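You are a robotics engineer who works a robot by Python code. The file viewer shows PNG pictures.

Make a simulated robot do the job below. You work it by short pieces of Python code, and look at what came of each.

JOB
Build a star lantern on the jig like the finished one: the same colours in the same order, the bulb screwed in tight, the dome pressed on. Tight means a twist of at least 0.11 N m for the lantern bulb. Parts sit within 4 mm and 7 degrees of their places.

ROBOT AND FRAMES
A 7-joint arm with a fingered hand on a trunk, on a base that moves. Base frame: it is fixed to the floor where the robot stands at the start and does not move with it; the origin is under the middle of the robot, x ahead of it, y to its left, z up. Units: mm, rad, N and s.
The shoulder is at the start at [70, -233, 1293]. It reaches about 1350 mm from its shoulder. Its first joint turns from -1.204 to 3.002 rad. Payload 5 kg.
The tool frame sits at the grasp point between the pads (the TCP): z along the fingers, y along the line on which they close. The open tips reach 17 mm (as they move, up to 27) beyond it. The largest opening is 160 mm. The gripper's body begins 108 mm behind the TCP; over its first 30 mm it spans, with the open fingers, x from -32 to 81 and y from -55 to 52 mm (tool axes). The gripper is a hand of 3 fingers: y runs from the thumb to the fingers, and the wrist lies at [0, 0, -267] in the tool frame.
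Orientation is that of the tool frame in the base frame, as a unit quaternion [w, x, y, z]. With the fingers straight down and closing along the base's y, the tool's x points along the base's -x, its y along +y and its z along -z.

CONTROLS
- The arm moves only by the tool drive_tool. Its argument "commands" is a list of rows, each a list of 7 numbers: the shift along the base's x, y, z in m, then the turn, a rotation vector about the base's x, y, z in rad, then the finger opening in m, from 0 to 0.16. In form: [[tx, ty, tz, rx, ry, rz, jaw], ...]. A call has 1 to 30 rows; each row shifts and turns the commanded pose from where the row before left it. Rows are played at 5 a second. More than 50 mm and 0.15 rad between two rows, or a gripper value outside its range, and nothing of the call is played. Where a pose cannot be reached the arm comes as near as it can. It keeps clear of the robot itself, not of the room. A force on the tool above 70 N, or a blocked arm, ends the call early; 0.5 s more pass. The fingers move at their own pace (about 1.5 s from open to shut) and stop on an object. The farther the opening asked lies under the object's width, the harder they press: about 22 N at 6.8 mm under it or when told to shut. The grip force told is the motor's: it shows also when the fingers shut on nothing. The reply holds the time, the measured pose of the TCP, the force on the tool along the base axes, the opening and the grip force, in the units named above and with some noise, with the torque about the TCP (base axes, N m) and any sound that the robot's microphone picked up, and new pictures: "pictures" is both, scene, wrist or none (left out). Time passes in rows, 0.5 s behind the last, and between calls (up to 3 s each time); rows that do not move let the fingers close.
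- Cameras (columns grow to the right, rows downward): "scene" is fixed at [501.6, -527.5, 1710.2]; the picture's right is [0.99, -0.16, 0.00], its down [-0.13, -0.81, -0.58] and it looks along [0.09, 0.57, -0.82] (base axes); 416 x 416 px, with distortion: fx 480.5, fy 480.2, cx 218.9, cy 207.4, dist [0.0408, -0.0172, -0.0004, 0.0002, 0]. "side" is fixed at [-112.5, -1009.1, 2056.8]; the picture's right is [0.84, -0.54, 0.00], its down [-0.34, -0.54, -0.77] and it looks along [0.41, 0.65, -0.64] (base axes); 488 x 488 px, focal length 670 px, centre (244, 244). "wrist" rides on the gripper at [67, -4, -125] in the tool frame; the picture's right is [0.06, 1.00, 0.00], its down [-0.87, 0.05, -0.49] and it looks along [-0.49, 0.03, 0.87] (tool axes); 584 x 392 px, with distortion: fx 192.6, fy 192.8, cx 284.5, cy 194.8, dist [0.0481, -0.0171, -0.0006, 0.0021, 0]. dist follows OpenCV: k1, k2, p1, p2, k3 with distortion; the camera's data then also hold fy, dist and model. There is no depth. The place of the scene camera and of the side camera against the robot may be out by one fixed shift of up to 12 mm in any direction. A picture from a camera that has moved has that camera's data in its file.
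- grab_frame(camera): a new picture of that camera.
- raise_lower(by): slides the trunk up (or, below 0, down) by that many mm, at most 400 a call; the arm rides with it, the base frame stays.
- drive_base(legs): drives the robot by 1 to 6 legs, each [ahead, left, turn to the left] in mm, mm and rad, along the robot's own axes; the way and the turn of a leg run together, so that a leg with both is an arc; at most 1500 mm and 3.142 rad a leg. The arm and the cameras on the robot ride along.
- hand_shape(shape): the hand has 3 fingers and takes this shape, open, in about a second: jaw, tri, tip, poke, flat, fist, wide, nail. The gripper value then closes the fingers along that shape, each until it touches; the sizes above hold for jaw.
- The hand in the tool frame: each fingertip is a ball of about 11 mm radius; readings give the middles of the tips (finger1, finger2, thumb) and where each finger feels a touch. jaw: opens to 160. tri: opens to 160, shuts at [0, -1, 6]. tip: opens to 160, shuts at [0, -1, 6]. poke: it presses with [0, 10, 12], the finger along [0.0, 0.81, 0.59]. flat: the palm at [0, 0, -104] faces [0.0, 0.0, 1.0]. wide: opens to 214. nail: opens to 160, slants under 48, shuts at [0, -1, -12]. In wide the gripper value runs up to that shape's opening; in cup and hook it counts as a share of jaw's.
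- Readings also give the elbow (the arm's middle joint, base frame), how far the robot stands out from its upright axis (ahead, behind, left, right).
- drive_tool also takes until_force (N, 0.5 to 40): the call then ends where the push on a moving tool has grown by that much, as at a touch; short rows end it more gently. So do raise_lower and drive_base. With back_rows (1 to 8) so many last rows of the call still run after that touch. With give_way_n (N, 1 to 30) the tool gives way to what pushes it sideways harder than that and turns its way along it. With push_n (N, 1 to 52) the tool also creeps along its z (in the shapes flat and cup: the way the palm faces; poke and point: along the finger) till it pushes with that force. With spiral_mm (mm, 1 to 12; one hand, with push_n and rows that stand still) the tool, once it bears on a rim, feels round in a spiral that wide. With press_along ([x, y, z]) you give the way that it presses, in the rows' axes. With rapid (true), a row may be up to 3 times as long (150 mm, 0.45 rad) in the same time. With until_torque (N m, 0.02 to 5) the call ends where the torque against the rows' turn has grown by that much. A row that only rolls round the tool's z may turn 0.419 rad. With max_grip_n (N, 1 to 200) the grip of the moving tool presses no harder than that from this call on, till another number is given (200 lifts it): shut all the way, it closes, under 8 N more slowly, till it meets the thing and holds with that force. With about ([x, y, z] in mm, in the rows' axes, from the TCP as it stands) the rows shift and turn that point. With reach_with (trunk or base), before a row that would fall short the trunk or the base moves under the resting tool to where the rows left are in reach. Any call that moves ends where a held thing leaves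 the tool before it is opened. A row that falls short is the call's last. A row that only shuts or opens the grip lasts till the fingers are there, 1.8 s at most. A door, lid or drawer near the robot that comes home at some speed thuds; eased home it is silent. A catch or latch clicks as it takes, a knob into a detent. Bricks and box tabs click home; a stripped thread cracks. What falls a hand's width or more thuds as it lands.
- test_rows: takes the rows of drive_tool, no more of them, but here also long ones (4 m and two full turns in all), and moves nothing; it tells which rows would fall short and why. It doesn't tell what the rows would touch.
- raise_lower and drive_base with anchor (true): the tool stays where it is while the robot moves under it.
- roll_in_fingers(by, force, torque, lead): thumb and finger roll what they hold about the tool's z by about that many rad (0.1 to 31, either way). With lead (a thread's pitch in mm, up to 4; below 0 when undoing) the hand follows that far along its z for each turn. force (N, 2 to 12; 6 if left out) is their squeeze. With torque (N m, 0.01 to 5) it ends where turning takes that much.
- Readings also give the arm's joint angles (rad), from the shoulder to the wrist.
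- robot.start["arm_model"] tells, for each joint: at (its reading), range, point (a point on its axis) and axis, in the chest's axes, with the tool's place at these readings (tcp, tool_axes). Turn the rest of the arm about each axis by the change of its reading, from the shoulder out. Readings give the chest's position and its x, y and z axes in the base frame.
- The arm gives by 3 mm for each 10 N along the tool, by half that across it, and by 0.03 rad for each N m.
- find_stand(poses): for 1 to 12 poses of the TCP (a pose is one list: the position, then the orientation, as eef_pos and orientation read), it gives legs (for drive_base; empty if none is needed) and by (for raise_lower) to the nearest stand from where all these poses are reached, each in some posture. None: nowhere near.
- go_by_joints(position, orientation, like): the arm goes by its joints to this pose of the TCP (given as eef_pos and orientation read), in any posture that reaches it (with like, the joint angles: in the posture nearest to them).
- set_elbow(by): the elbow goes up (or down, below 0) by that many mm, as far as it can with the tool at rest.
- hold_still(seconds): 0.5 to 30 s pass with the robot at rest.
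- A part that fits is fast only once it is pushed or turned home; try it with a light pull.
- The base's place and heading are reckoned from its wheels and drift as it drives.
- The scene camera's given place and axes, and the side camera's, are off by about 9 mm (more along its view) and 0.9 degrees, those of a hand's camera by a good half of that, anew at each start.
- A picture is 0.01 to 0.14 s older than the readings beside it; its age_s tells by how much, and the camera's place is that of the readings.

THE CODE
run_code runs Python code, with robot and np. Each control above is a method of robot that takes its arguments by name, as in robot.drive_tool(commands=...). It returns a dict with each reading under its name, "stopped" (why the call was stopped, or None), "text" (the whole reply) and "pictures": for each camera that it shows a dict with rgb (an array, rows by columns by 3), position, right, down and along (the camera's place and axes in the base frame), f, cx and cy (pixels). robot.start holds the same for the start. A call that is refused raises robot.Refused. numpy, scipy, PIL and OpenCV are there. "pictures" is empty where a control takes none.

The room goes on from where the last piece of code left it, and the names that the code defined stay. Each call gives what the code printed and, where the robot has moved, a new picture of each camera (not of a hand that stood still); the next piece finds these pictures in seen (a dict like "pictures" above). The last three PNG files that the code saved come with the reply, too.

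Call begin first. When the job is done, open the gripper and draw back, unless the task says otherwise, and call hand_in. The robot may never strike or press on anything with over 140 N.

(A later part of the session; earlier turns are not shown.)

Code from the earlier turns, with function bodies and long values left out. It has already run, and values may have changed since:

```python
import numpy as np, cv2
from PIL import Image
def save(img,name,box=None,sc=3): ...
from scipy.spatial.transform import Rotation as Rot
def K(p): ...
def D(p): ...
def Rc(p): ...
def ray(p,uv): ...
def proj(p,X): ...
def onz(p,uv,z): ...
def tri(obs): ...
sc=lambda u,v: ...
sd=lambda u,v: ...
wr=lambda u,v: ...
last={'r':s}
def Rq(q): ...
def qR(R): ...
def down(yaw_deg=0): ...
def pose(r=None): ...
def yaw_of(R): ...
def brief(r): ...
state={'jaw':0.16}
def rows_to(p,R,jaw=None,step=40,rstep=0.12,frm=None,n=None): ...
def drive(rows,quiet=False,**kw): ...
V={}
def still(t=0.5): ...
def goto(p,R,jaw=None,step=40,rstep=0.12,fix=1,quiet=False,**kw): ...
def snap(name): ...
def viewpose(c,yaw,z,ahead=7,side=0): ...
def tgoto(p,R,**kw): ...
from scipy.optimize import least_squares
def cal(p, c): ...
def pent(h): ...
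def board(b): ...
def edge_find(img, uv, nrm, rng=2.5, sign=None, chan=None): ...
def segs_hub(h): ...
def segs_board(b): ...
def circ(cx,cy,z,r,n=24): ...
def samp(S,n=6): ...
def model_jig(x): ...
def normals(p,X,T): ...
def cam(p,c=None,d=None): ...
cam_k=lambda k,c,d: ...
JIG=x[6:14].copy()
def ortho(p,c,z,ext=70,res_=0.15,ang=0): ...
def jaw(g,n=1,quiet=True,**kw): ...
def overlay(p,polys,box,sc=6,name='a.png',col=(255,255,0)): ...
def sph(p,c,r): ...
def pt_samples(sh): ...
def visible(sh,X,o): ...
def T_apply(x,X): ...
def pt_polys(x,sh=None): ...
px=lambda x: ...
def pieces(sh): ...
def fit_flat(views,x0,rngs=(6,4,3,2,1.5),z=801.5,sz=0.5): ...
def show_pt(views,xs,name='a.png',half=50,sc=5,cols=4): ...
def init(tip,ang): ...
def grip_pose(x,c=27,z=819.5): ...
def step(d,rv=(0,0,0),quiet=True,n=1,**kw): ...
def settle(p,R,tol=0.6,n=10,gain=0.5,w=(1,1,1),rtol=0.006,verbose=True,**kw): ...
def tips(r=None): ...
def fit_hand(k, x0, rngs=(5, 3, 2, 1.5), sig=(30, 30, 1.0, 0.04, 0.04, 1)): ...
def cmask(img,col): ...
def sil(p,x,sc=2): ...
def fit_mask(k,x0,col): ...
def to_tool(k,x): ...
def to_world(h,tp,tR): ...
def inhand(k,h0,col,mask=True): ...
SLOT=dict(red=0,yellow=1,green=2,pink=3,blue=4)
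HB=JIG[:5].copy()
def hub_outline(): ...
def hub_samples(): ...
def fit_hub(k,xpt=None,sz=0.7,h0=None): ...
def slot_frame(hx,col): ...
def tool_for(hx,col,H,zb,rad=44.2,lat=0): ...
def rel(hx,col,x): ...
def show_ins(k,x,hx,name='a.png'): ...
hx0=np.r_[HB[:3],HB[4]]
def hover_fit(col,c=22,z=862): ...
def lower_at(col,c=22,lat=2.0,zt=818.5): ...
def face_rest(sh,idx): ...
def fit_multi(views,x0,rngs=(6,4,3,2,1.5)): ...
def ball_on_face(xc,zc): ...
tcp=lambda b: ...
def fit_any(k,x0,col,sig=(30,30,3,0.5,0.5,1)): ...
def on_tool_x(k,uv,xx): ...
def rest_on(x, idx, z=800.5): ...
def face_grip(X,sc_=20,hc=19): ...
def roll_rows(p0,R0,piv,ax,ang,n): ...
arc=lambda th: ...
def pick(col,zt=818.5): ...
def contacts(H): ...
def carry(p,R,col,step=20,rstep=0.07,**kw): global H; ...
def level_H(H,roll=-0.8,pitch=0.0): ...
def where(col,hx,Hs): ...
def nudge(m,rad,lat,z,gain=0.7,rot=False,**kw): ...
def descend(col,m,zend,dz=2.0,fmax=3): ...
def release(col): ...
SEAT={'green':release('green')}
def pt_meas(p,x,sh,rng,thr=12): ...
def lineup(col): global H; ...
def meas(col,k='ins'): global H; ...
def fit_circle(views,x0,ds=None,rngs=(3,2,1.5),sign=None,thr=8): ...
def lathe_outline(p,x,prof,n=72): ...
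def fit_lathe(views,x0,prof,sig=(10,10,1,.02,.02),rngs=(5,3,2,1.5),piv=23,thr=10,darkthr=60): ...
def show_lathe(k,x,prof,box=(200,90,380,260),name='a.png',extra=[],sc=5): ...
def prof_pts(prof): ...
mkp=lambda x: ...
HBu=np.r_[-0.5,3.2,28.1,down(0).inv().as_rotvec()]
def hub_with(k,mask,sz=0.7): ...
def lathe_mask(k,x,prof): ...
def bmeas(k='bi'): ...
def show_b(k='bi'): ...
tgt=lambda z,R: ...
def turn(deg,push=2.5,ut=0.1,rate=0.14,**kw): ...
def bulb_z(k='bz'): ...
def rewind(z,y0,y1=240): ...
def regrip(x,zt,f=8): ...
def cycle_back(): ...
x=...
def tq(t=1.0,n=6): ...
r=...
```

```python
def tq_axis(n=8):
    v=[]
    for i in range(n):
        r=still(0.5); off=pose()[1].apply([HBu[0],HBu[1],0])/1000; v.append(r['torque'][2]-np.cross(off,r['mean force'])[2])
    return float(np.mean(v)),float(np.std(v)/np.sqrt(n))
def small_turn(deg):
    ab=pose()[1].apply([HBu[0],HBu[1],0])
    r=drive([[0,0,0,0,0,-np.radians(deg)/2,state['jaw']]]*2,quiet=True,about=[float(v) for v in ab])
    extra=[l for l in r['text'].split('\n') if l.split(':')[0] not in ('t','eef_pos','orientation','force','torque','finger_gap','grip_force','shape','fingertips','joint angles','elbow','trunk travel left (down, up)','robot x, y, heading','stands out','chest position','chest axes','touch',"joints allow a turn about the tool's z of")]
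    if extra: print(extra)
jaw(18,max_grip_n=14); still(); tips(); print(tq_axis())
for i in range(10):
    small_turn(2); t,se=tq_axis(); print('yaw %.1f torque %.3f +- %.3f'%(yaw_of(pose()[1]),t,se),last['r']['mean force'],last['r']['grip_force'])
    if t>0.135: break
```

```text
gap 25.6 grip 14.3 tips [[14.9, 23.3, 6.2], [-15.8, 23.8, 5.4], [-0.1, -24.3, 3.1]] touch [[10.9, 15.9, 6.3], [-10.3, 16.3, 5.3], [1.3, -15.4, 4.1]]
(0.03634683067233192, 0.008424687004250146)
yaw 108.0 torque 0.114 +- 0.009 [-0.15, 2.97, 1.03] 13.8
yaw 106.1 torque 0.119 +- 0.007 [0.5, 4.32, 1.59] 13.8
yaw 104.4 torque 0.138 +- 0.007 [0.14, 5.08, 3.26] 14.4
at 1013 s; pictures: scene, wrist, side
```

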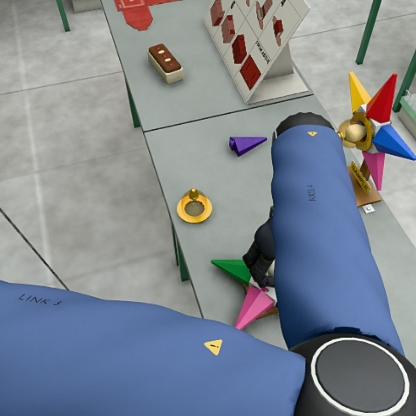

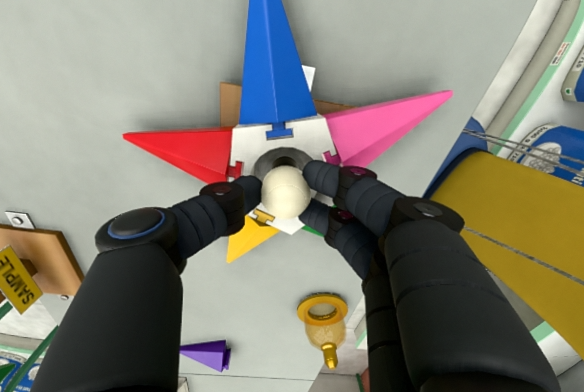

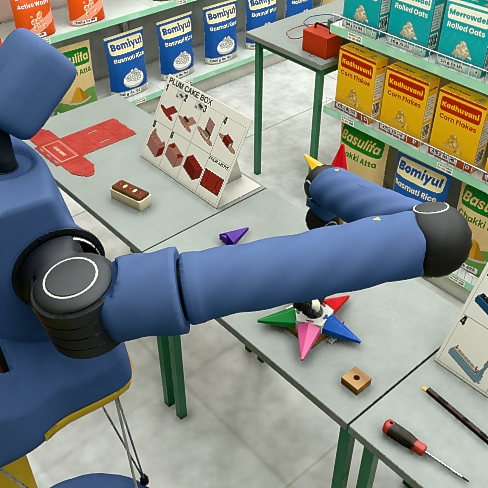

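```python
for i in range(3):
    F=np.array(last['r']['mean force'])
    if np.linalg.norm(F)<2: break
    step(np.clip(F*0.3,-1.2,1.2)); r=still(); print(r['mean force'])
for i in range(8):
    small_turn(2); t,se=tq_axis(); print('yaw %.1f torque %.3f +- %.3f'%(yaw_of(pose()[1]),t,se),last['r']['mean force'],last['r']['grip_force'])
    if t>0.162: break
print(tq_axis(12)); tips()
```

```text
[-0.86, 1.68, 0.61]
yaw 101.9 torque 0.173 +- 0.005 [0.68, 2.44, 0.31] 14.1
(0.13497967118782397, 0.007533257747451068)
gap 24.7 grip 14.1 tips [[14.9, 23.3, 6.2], [-15.4, 22.0, 6.2], [0.3, -24.4, 5.3]] touch [[11.0, 16.1, 6.5], [-10.0, 15.9, 5.9], [0.2, -15.8, 4.7]]
at 1025 s; pictures: scene, wrist, side
```

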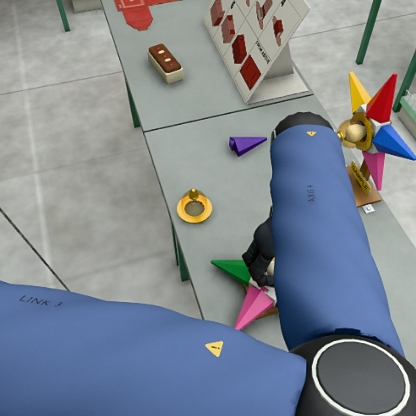

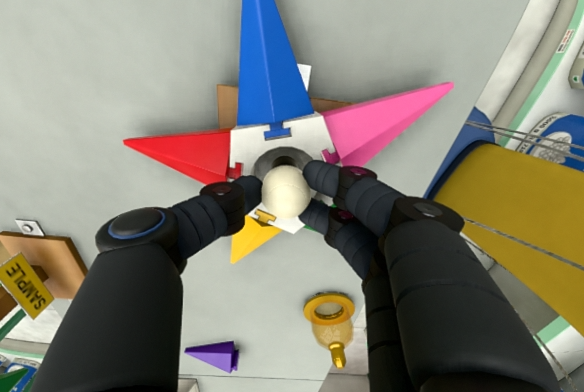

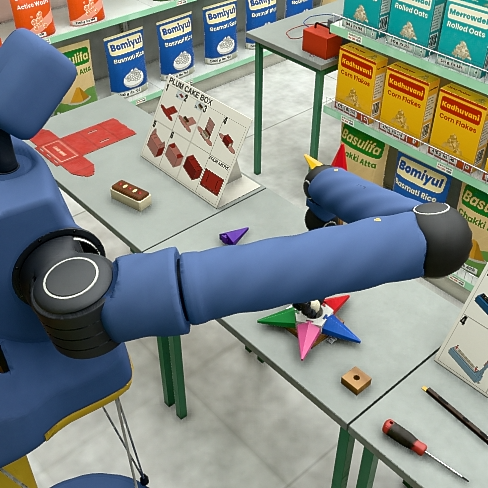

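```python
small_turn(1.5); print(yaw_of(pose()[1]),tq_axis(8),last['r']['mean force'])
jaw(30); jaw(44); print('zero',tq_axis(8))
state['zb']=843; x,h=bulb_z(); show_b('bz')
step((0,0,50),n=4)
```

```text
100.71162878583792 (0.16450724622430368, 0.0073795788890095755) [0.33, 0.62, 0.03]
zero (0.005064304272073177, 0.00412232090654203)
bulb shoulder z 841.84 rel. hub top -4.56 xy off [-0.005  0.   ] in tool [-0.459  1.604 31.17 ]
at 1037 s; pictures: scene, wrist, side, a.png
```

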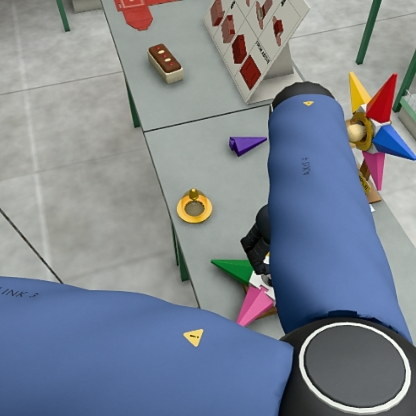

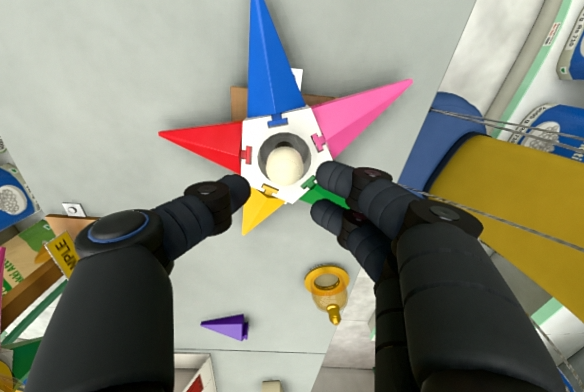

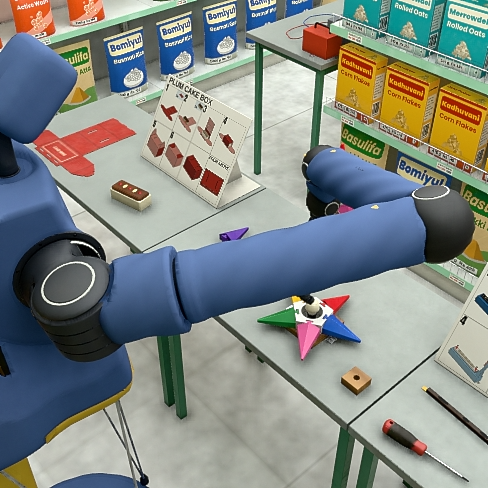

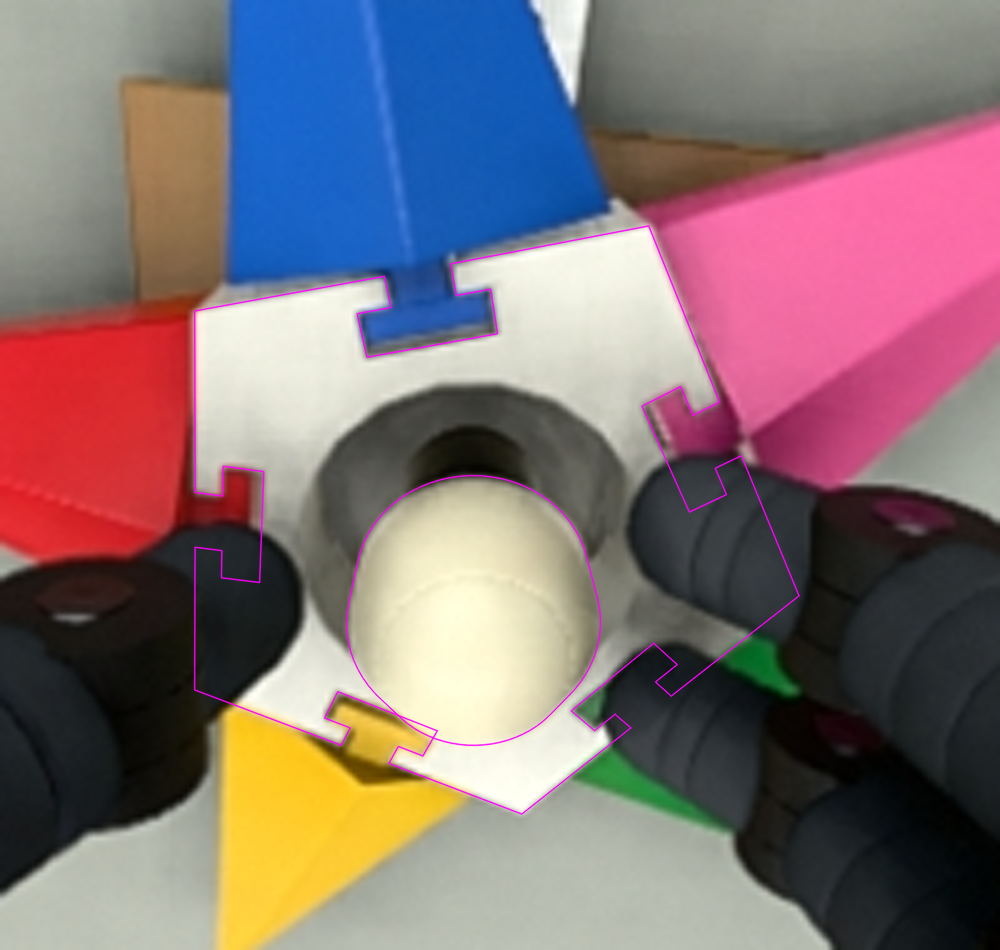

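```python
jaw(160)
for nm,yaw,ah in [('k0',100,50),('k1',190,40),('k2',10,50)]:
    tgoto(viewpose(HB,yaw,930,ah),down(yaw),fix=0,quiet=True); snap(nm)
Cd=np.array([538,143.])
tgoto([600,80,950],down(0),fix=0,quiet=True)
for nm,p,R in [('d0',viewpose(Cd,0,930,15),down(0)),('d1',viewpose(Cd,90,920,-25),down(90)),('d2',viewpose(Cd,180,920,-25),down(180))]:
    tgoto(p,R,fix=0); snap(nm)
Rl=Rot.from_euler('z',180,degrees=True)*Rot.from_euler('y',-30,degrees=True)*down(0)
rows=rows_to([590,143,880],Rl); print(robot.test_rows(commands=[[float(v) for v in w] for w in rows])['text'])
ims=[]
for k in ['d0','d1','d2']:
    u=proj(cam(V[k]),[538,143,835])[0].astype(int); print(k,u-60)
    ims.append(cv2.resize(V[k]['rgb'][u[1]-60:u[1]+60,u[0]-60:u[0]+60],None,fx=4.5,fy=4.5,interpolation=cv2.INTER_CUBIC))
Image.fromarray(np.hstack(ims)).save('a.png')
```

```text
t 1052.9 pos [556.8 146.4 933. ] yaw -0.2 z-ax [-0.002  0.    -1.   ] F [-1.0, 0.8, 0.2] T [0.03, 0.02, 0.0] gap 159.7 grip 0.1 | stop: None
    joints allow a turn about the tool's z of: [1.047, -5.061]
t 1056.6 pos [534.5 117.2 917.6] yaw 90.3 z-ax [ 0.001  0.001 -1.   ] F [0.0, -0.2, 0.6] T [0.02, 0.03, 0.01] gap 159.7 grip 0.0 | stop: None
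    joints allow a turn about the tool's z of: [2.618, -3.491]
t 1060.2 pos [562.3 143.5 921.2] yaw -179.9 z-ax [ 0.002  0.004 -1.   ] F [-0.2, -0.4, 0.0] T [0.03, 0.01, 0.01] gap 159.7 grip 0.2 | stop: None
    joints allow a turn about the tool's z of: [4.189, -1.92]
every row is in reach
fingertips at the last pose, as now bent (base frame): [[601.0, 53.0, 867.0], [575.0, 53.0, 882.0], [587.0, 235.0, 875.0]]
d0 [219  75]
d1 [217 119]
d2 [221 117]
at 1061 s; pictures: scene, wrist, side, a.png
```

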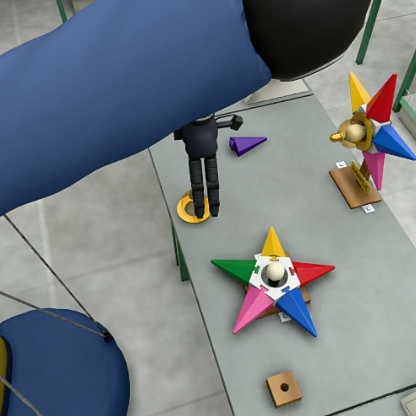

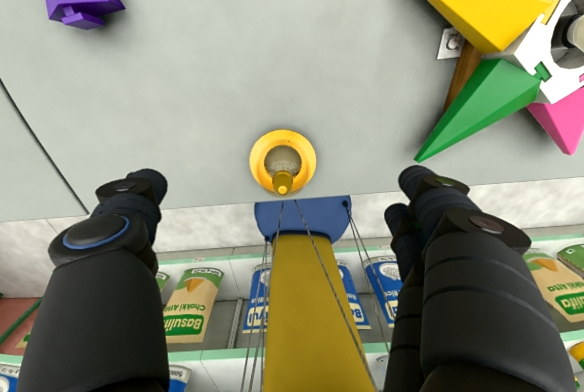

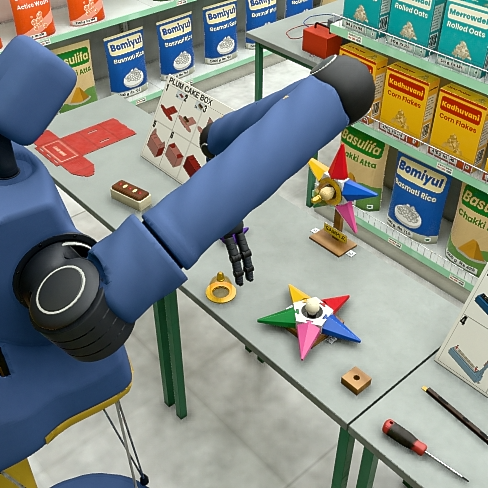

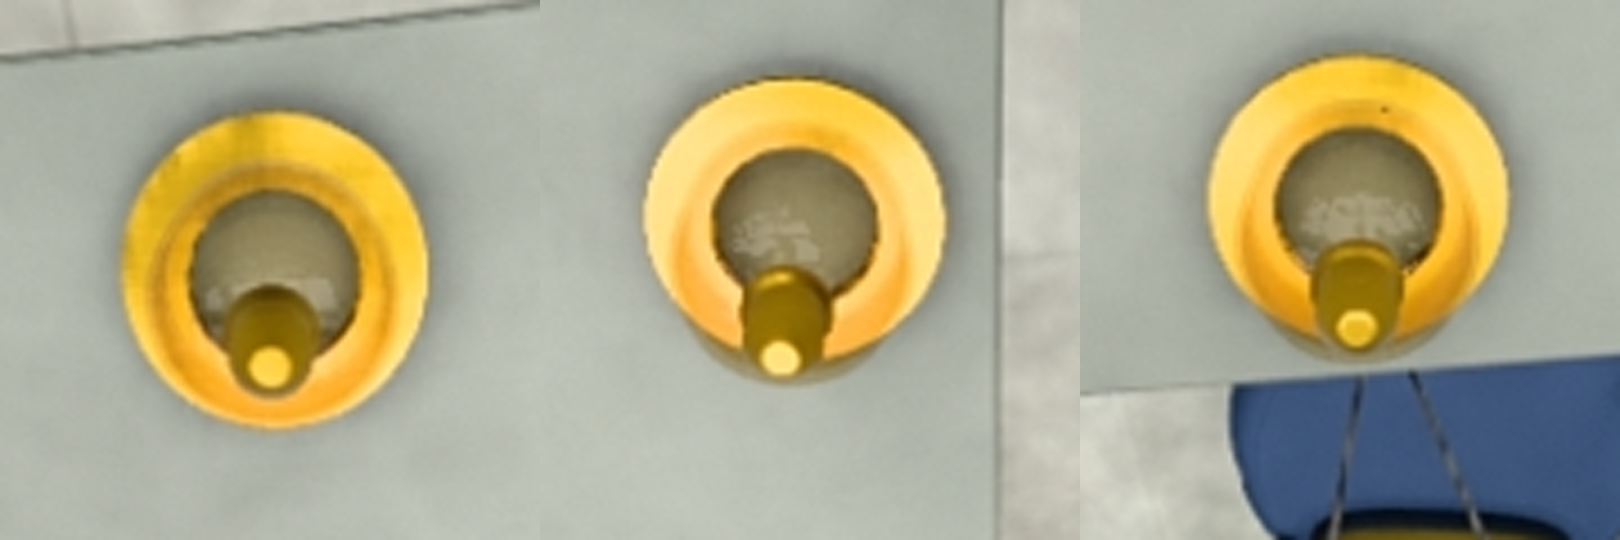

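```python
tgoto([545,90,930],down(90),fix=0,quiet=True)
Rl=Rot.from_euler('z',90,degrees=True)*Rot.from_euler('y',-42,degrees=True)*down(0)
tgoto([540,100,895],Rl,fix=0,step=20,rstep=0.08,quiet=True); tgoto([540,112,850],Rl,fix=0,step=8,until_force=3); print(last['r']['elbow'],last['r']['joint angles'])
snap('d3'); u=proj(cam(V['d3']),[538,143,838])[0].astype(int); print(u-60)
save(V['d3']['rgb'],'a.png',(u[0]-60,u[1]-60,u[0]+60,u[1]+60),9)
```

```text
t 1069.0 pos [541.  111.8 850. ] yaw 89.8 z-ax [-0.002  0.668 -0.744] F [0.3, 0.8, 0.5] T [0.0, 0.03, 0.0] gap 159.7 grip 0.1 | stop: None
    joints allow a turn about the tool's z of: [3.316, -2.793]
[550.6, -520.3, 1283.4] [1.522, 0.593, -2.032, 2.178, -0.436, -0.201, -0.236]
[224 134]
at 1070 s; pictures: scene, wrist, side, a.png
```

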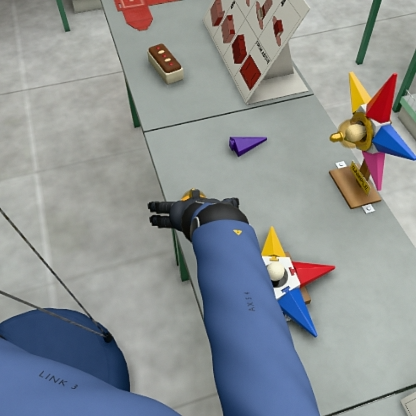

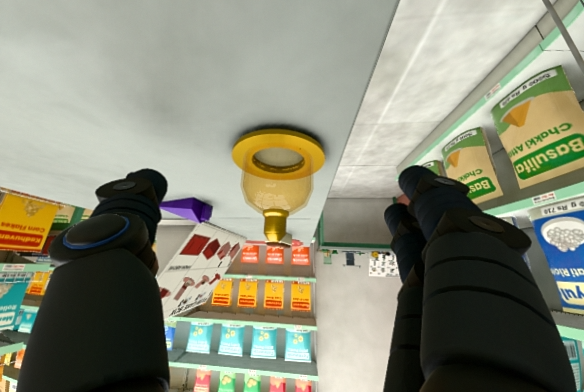

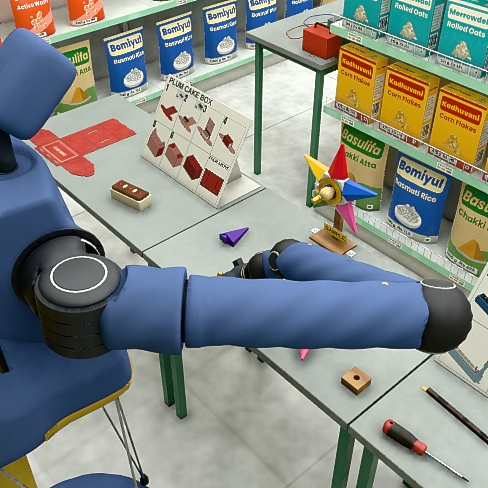

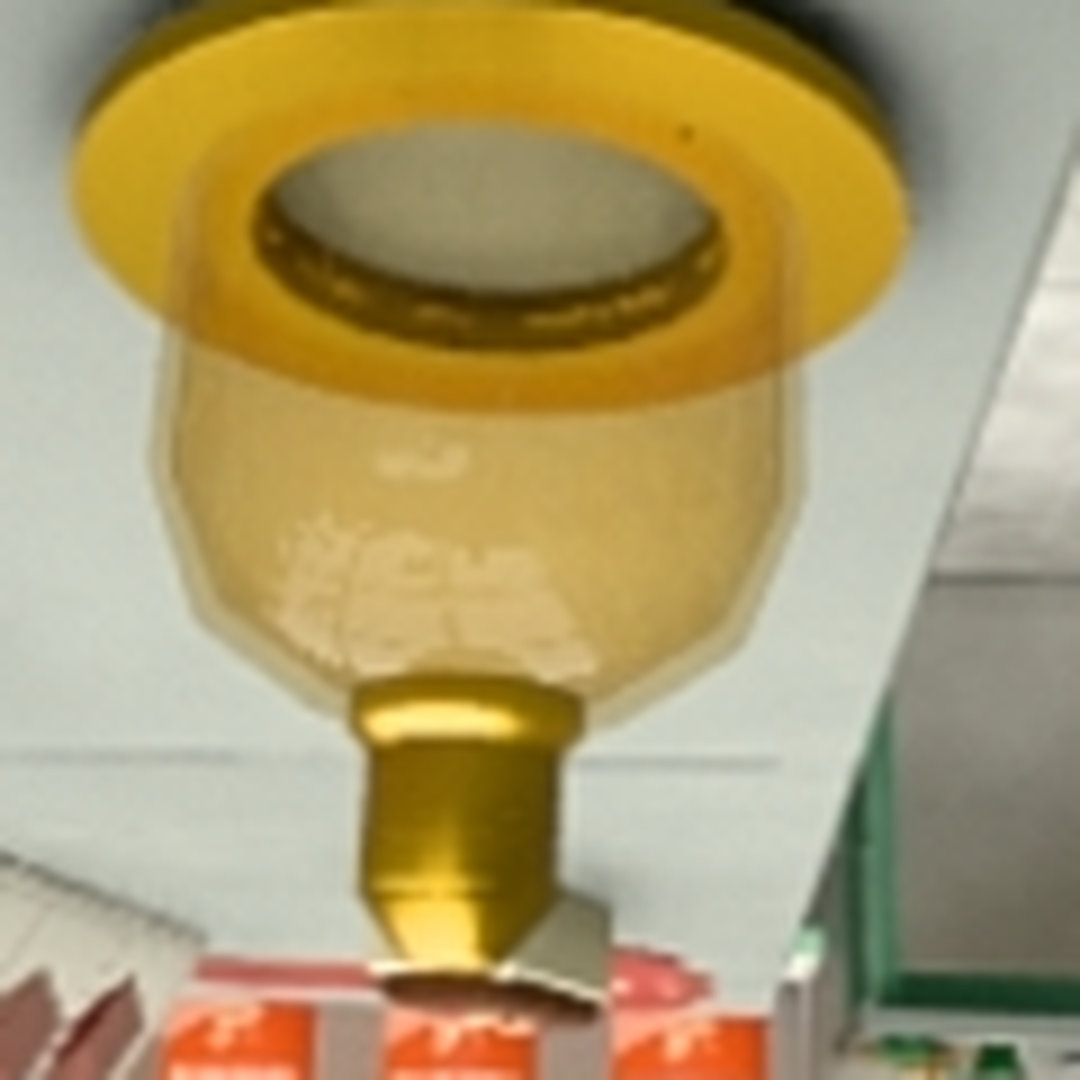

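```python
tgoto([540,95,905],Rl,fix=0,step=12,quiet=True); tgoto([545,110,935],down(90),fix=0,quiet=True)
kt=tri([(cam(V[k]),np.array(o)+(np.array(uv)+.5)/4.5-.5) for k,o,uv in [('d0',(219,75),(270,366)),('d1',(217,119),(240,358)),('d2',(221,117),(274,327))]]); print('knob top',kt)
fl,e=fit_circle(['d0','d1','d2','v1'],[*kt[0][:2],810,40],rngs=(5,3,2,1.5)); print('flange',fl,e)
inn,e=fit_circle(['d0','d1','d2','v1','d3'],[*fl[:3],23],rngs=(3,2,1.5)); print('inner',inn,e)
p=cam(V['d3'])
for uv in [(72,178),(912,220),(172,215),(152,470),(195,615),(350,700),(366,750),(362,890),(400,958),(455,968),(505,960),(553,895),(563,755),(585,712),(745,648),(808,490),(806,230)]:
    o,d=ray(p,np.array([224,134])+np.array(uv)/9-.44); t=((fl[:2]-o[:2])@d[:2])/(d[:2]@d[:2]); X=o+d*t; print(uv,'r %.1f z %.1f'%(np.linalg.norm(X[:2]-fl[:2]),X[2]))
save(V['d3']['rgb'][::-1,::-1].copy(),'a.png',(584-344,392-190,584-214,392-110),10)
hs=[fit_hub(k) for k in ['k0','k1','k2']]
for k,h in zip(['k0','k1','k2'],hs): V[k]['tp']=V[k]['tp']-(h[:3]-HB[:3])
for col in SLOT:
    c,Rs=slot_frame(hx0,col); x=fit_multi(['k0','k1','k2'],np.r_[c+Rs.apply([44.2,0,-32]),Rs.as_rotvec()],rngs=(3,2,1.5)); print(col,end=' '); rel(hx0,col,x); SEAT[col]=x
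```

```text
knob top (array([545.208, 142.822, 878.29 ]), [1.1, 1.2, 0.3])
flange [544.375 142.701 808.715  40.678] 0.48302054487640833
inner [544.429 142.707 807.283  23.327] 0.32097422560494
(72, 178) r 40.9 z 808.0
(912, 220) r 40.7 z 807.2
(172, 215) r 31.5 z 808.8
(152, 470) r 30.7 z 834.7
(195, 615) r 25.5 z 847.6
(350, 700) r 11.1 z 853.9
(366, 750) r 9.3 z 858.4
(362, 890) r 8.8 z 870.8
(400, 958) r 5.1 z 876.4
(455, 968) r 0.3 z 877.0
(505, 960) r 4.0 z 876.2
(553, 895) r 8.0 z 870.5
(563, 755) r 8.4 z 858.0
(585, 712) r 10.3 z 854.0
(745, 648) r 24.8 z 848.1
(808, 490) r 30.6 z 833.3
(806, 230) r 30.7 z 806.2
hub [680.525 -80.341 846.663] ang 6.28 med 0.09 175
hub [681.134 -80.09  846.954] ang 6.23 med 0.13 174
hub [682.404 -78.266 848.253] ang 6.20 med 0.11 175
multi [722.648 -76.217 819.205] [ 6.32   2.748 -2.268] med 0.21
red key bottom (rad,lat,z) [ -2.65   -2.151 -24.96 ] key top [-1.314 -1.136  1.987] yaw/pitch/roll [-2.346  2.748 -2.268]
multi [690.255 -38.591 818.091] [78.11   1.656 -2.39 ] med 0.22
yellow key bottom (rad,lat,z) [ -1.889  -1.624 -26.221] key top [-1.06  -0.534  0.744] yaw/pitch/roll [-2.555  1.656 -2.39 ]
multi [643.887 -57.834 815.83 ] [150.236   0.321  -1.079] med 0.16
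green key bottom (rad,lat,z) [ -0.764  -2.018 -28.658] key top [-0.592 -1.517 -1.664] yaw/pitch/roll [-2.43   0.321 -1.079]
multi [ 650.132 -109.797  817.735] [-136.185   -0.4      1.593] med 0.17
pink key bottom (rad,lat,z) [ -1.005  -0.647 -26.852] key top [-1.205 -1.395  0.137] yaw/pitch/roll [-0.85  -0.4    1.593]
multi [ 700.277 -120.269  815.075] [-65.798   2.535   1.97 ] med 0.15
blue key bottom (rad,lat,z) [  0.514  -0.975 -29.119] key top [ 1.666 -1.954 -2.161] yaw/pitch/roll [-2.464  2.535  1.97 ]
at 1073 s; pictures: scene, wrist, side, a.png
```

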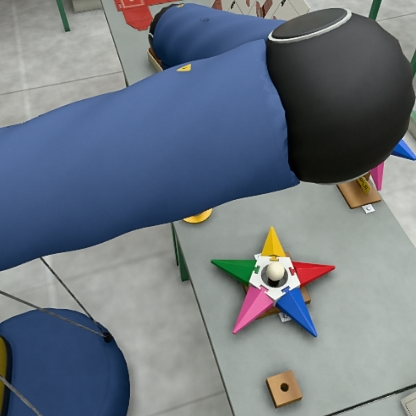

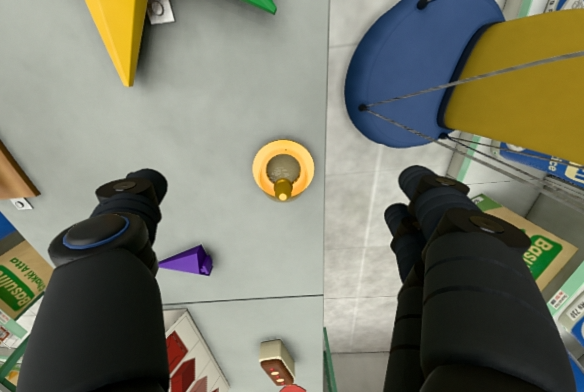

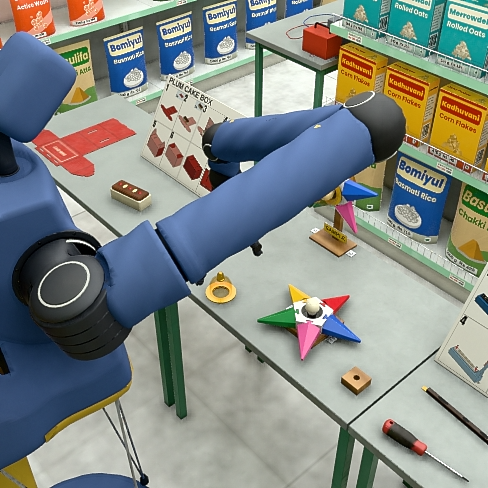

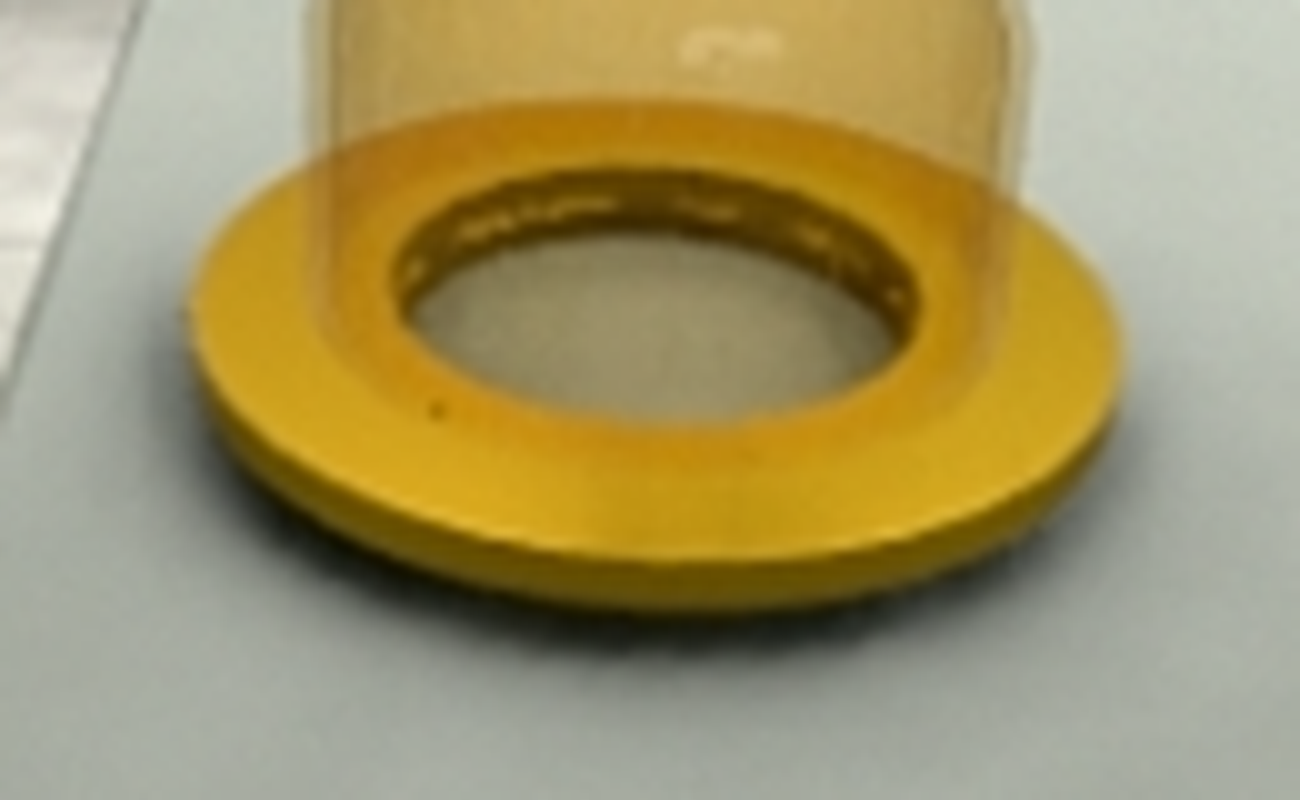

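```python
b=np.r_[JIG[:2],JIG[5],JIG[6],JIG[6],JIG[4]]; Pb=board(b); HB[4]=np.radians(6.24); hx0=np.r_[HB[:3],HB[4]]
ims=[]
for k in ['k0','k1','k2']:
    p=cam(V[k]); u=proj(p,[*HB[:2],830])[0].astype(int)
    ims.append(overlay(p,[np.vstack([Pb,Pb[:1]])]+[T_apply(px(hx0),P) for P in hub_outline()],(u[0]-80,max(u[1]-85,0),u[0]+80,max(u[1]-85,0)+160),5,None,(0,255,255)))
Image.fromarray(np.hstack(ims[:2])).save('a.png'); Image.fromarray(ims[2]).save('b.png')
```

```text
at 1073 s; pictures: a.png, b.png
```

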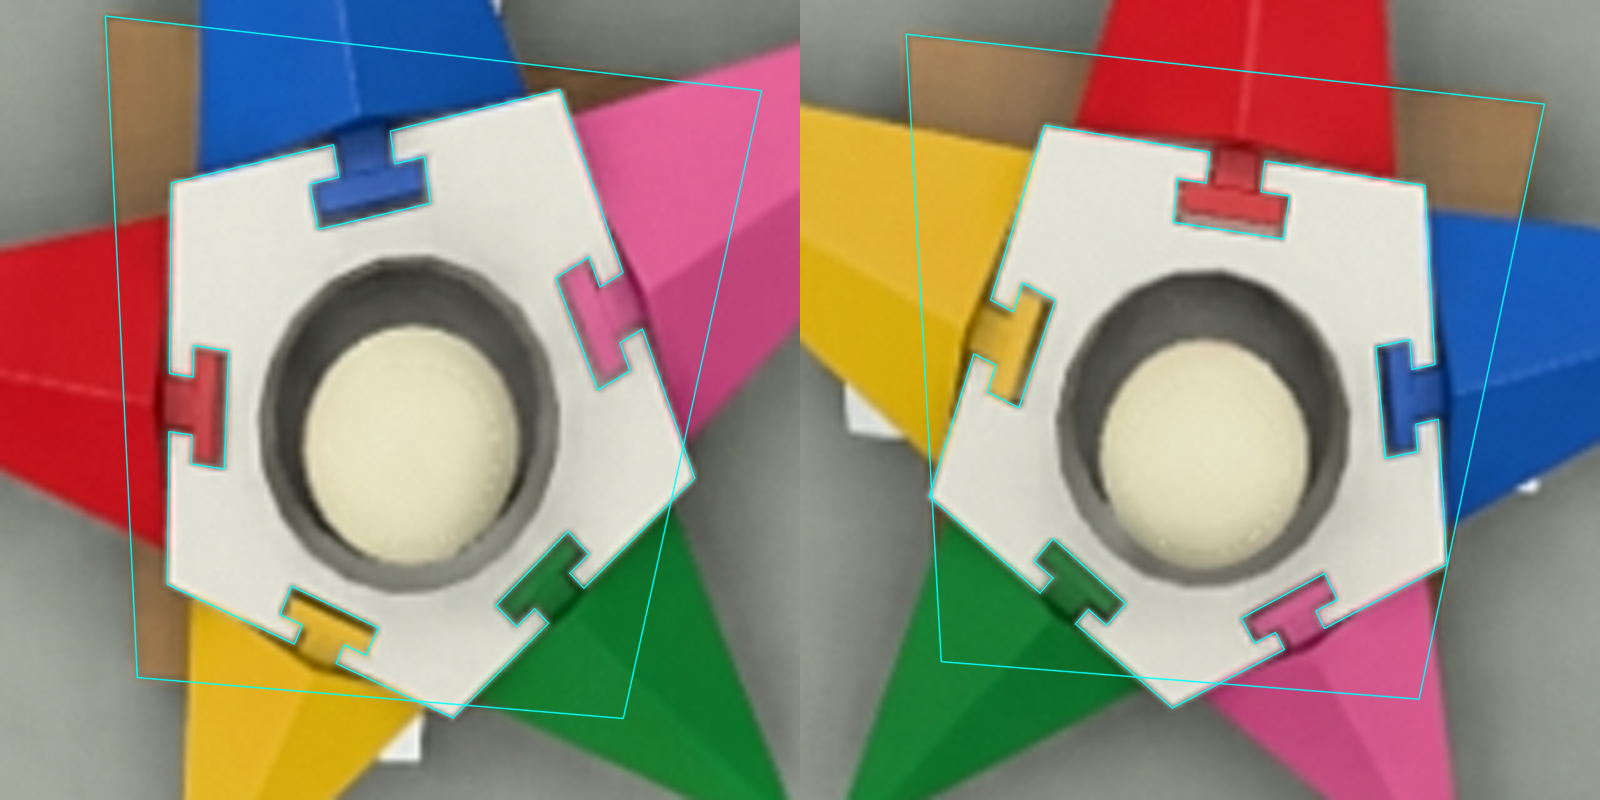

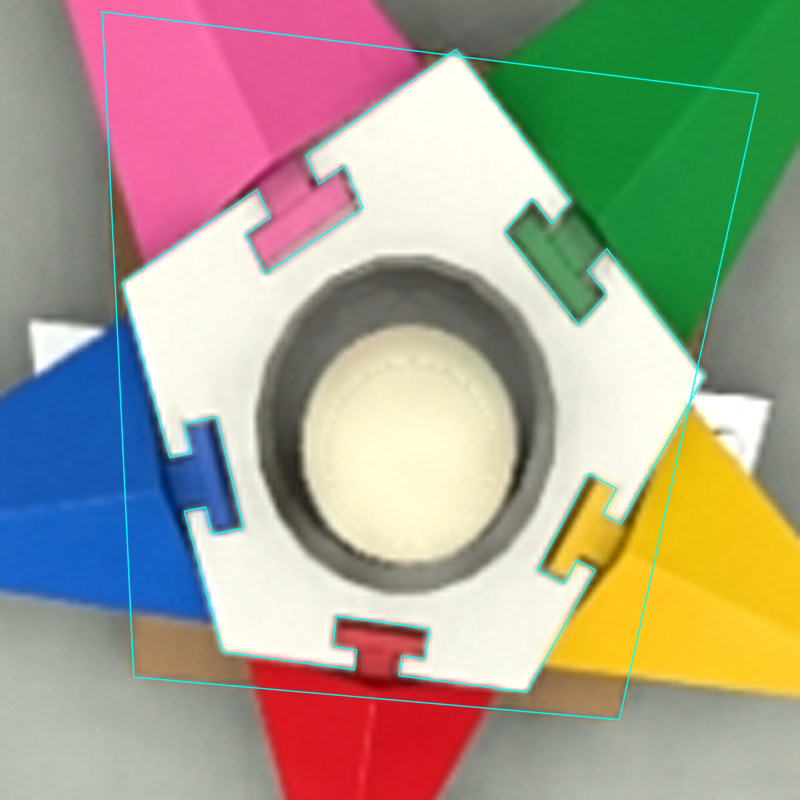

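```python
import inspect
print(pose())
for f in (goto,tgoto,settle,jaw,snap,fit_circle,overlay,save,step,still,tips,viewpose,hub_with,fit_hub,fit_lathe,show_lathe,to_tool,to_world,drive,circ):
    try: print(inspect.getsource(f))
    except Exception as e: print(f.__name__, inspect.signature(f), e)
snap('d0')
print(type(V['d0']), V['d0'].keys())
save(V['d0']['rgb'],'d0.png',None,2) if True else None
```

```text
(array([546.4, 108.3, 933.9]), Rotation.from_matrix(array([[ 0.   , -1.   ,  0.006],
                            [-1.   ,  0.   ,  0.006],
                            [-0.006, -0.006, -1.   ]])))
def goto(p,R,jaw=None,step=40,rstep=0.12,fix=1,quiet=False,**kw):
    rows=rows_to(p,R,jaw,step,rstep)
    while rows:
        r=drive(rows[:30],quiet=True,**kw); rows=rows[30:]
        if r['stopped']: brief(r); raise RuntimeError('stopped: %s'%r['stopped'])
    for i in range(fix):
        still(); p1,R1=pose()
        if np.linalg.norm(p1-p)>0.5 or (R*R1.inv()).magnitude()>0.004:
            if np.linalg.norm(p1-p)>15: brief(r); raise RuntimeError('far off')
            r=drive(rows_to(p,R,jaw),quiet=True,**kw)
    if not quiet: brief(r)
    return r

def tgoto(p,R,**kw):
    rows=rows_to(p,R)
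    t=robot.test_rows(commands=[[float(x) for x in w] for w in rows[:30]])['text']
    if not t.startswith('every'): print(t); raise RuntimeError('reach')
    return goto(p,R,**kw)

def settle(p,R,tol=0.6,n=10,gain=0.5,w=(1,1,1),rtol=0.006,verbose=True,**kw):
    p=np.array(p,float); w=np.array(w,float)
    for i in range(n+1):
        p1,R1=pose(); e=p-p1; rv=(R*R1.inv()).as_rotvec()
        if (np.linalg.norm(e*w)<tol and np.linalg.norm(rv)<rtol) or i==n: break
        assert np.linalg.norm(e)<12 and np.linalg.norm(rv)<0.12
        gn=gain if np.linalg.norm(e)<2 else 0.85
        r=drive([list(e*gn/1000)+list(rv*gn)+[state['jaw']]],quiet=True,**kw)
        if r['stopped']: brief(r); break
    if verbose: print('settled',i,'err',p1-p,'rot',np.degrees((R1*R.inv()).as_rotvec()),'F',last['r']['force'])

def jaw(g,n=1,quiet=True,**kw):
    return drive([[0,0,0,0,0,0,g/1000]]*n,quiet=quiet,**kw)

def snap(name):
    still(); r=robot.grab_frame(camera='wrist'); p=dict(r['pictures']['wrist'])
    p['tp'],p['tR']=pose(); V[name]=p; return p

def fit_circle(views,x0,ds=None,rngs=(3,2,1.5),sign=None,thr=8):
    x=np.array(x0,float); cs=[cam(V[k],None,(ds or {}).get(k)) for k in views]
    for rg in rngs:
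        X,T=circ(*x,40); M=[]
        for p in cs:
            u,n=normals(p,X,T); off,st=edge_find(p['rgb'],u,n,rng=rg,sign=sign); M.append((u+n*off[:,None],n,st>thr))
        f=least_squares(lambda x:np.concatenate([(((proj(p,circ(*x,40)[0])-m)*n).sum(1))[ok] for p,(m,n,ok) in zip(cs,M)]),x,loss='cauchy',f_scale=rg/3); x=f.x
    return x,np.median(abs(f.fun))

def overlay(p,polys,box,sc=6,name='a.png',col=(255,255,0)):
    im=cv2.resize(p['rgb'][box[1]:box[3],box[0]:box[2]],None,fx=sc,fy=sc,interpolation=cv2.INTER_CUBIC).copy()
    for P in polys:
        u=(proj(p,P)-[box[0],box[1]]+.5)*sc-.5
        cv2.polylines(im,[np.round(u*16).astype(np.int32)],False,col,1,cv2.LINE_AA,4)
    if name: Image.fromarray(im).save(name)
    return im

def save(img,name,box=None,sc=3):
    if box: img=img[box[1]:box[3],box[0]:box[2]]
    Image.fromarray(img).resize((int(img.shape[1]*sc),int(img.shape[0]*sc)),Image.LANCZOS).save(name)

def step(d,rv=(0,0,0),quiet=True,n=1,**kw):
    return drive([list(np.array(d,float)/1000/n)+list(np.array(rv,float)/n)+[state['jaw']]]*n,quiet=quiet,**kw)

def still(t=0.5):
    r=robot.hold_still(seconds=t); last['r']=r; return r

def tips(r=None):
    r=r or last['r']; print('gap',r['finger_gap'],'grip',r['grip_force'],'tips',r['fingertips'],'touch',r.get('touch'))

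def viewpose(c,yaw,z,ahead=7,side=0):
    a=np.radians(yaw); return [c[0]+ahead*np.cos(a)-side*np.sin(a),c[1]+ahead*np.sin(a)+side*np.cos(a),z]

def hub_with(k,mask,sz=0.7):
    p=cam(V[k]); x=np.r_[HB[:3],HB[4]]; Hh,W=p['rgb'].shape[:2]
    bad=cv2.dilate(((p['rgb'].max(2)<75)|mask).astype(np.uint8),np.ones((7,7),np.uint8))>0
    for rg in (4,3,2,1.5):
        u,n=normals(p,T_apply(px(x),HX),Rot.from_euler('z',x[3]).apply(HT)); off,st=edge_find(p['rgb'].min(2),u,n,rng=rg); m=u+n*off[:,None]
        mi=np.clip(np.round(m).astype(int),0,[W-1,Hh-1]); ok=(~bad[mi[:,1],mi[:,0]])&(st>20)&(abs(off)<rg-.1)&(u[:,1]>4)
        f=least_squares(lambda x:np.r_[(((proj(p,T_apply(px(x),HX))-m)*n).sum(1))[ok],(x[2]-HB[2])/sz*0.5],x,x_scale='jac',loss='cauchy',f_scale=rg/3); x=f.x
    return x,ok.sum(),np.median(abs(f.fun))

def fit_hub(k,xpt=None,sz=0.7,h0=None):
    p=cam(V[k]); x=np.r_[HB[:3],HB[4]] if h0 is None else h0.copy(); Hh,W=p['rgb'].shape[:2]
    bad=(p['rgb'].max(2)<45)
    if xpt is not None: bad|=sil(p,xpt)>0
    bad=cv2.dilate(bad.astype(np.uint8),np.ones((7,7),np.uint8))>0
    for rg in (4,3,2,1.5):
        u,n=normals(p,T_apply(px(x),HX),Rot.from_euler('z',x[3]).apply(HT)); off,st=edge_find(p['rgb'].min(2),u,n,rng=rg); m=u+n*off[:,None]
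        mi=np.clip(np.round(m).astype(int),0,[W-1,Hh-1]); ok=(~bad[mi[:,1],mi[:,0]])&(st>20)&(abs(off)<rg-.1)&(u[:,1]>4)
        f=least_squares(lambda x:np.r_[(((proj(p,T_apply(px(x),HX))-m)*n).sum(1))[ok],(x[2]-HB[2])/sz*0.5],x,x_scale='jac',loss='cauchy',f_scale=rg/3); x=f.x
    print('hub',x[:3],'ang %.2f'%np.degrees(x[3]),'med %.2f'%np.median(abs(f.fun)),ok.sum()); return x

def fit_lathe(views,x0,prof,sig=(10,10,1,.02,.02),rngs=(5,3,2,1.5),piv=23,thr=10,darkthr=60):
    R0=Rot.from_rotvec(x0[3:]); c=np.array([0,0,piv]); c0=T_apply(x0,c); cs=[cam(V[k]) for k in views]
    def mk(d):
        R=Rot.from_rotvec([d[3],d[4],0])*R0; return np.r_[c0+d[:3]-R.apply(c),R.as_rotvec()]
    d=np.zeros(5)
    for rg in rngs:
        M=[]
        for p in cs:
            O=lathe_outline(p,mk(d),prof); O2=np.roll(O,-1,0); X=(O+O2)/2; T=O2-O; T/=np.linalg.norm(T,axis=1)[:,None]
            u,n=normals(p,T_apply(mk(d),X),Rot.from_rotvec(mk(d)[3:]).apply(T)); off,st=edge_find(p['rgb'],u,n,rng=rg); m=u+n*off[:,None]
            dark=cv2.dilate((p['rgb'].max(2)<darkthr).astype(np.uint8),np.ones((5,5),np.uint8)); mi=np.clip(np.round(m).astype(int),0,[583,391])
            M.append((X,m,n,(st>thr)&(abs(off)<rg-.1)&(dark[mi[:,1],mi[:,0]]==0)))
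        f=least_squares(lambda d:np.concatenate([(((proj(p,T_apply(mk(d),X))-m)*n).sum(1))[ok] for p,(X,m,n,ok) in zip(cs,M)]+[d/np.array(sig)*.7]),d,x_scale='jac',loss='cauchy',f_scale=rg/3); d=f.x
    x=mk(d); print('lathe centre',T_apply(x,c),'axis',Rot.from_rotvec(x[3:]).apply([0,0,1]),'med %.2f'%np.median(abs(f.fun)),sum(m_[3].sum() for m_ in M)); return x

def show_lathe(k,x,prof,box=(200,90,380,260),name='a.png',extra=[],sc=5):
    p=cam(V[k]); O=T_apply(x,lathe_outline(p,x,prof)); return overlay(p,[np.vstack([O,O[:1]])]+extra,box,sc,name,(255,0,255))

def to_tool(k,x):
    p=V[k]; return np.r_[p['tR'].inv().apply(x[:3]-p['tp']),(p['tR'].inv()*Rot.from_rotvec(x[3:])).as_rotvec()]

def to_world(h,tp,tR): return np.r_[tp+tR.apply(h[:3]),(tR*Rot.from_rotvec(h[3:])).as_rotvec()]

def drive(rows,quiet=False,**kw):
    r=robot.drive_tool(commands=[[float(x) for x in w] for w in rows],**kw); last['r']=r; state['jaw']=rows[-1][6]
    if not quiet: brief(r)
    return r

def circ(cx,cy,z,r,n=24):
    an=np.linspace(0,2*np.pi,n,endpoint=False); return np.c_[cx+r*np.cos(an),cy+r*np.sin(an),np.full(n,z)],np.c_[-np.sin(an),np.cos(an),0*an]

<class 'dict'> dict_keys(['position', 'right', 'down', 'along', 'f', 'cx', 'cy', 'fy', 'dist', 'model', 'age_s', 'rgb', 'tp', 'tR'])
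at 1074 s; pictures: scene, wrist, side, d0.png
```

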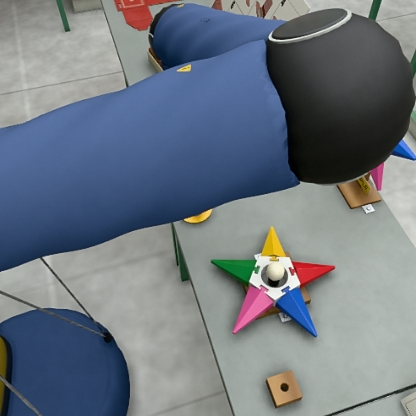

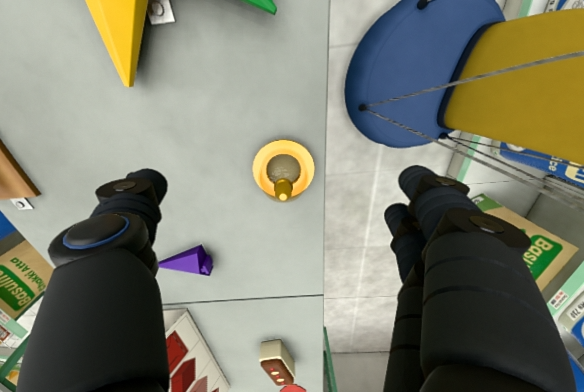

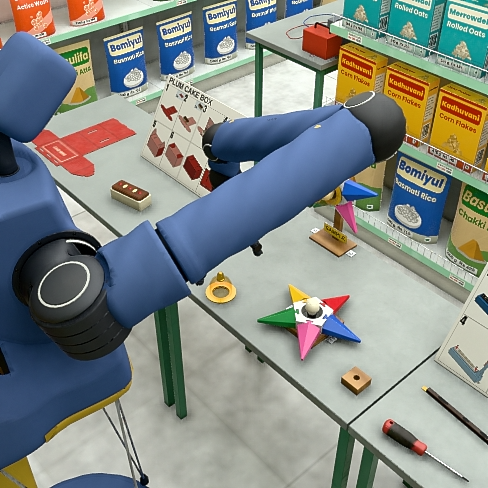

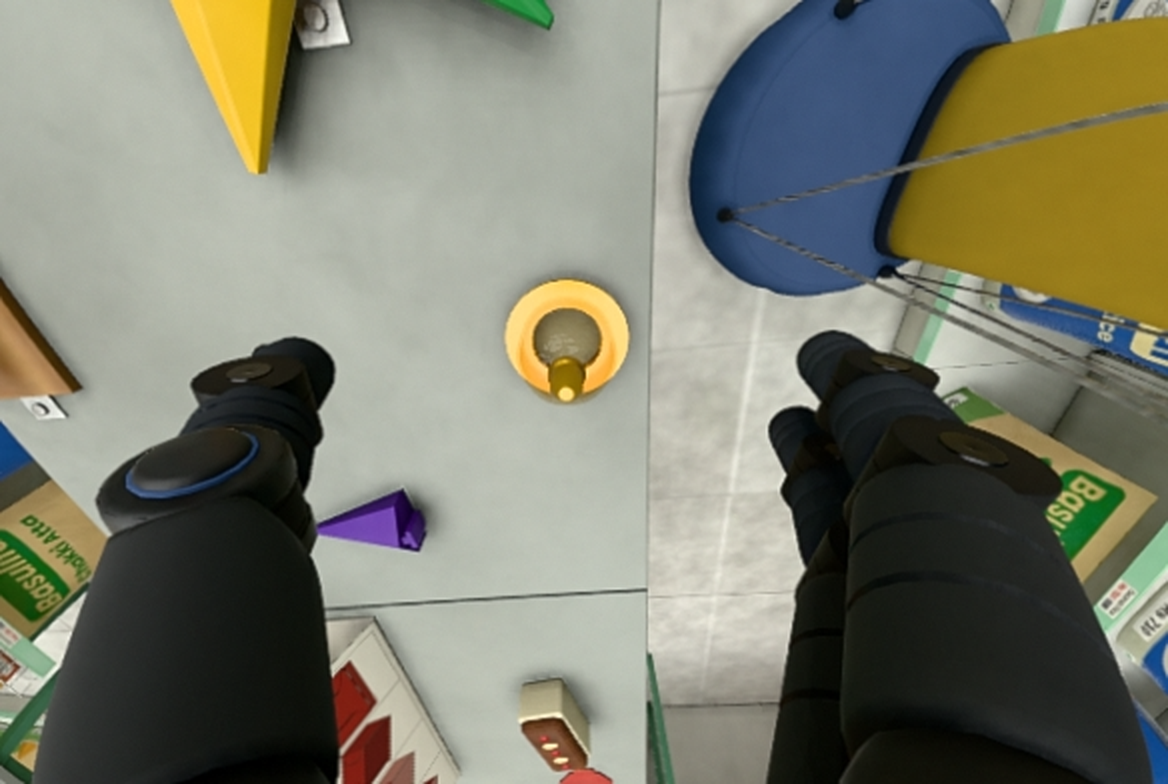

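```python
x,e=fit_circle(['d0'],[544.4,142.7,808,40.7]); print(x,e)
def fit_circ_fixed(k,x0,free=(0,1,2),rngs=(4,3,2,1.5),thr=10,dark=75,sign=None):
    p=cam(V[k]); x=np.array(x0,float); free=list(free)
    bad=cv2.dilate((p['rgb'].max(2)<dark).astype(np.uint8),np.ones((7,7),np.uint8))>0
    def mk(d):
        y=x.copy(); y[free]=d; return y
    for rg in rngs:
        X,T=circ(*x,72); u,n=normals(p,X,T); off,st=edge_find(p['rgb'][...,2],u,n,rng=rg,sign=sign); m=u+n*off[:,None]
        mi=np.clip(np.round(m).astype(int),0,[583,391]); ok=(st>thr)&(~bad[mi[:,1],mi[:,0]])&(abs(off)<rg-.1)
        f=least_squares(lambda d:(((proj(p,circ(*mk(d),72)[0])-m)*n).sum(1))[ok],x[free],loss='cauchy',f_scale=rg/3); x=mk(f.x)
    return x,ok.sum(),np.median(abs(f.fun))
print(fit_circ_fixed('d0',[544.4,142.7,808,40.7]))
jaw(70,n=2,max_grip_n=14)
tgoto([547.4,142.7,915],down(90),fix=0,step=15)
settle([547.4,142.7,915],down(90))
snap('d1'); 
xd,n,e=fit_circ_fixed('d1',[544.4,142.7,808,40.7]); print(xd,n,e, pose()[0])
C=circ(*xd,60)[0]
overlay(cam(V['d1']),[np.vstack([C,C[:1]]),circ(544.4,142.7,870.5,8.4,30)[0]],(200,100,380,260),5,'a.png',(255,0,255)); tips()
```

```text
[  478.659  1456.731 -2417.702   588.631] 0.12876733628614656
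(array([544.642, 140.02 , 813.743,  40.7  ]), np.int64(64), np.float64(0.29116627481864227))
t 1078.1 pos [546.5 143.9 914.7] yaw 90.4 z-ax [-0.006 -0.003 -1.   ] F [0.5, 1.0, 0.4] T [0.02, -0.01, 0.0] gap 69.5 grip 0.0 | stop: None
    joints allow a turn about the tool's z of: [2.618, -3.491]
settled 10 err [ 0.5  0.7 -1.6] rot [ 0.243 -0.243 -0.081] F [0.2, -0.2, -0.6]
[544.125 143.374 801.697  40.7  ] 58 0.4550539069750469 [547.7 143.7 913.5]
gap 69.5 grip 0.0 tips [[15.9, 45.2, 5.8], [-14.9, 45.0, 6.9], [0.5, -47.1, 5.5]] touch None
at 1083 s; pictures: scene, wrist, side, a.png
```

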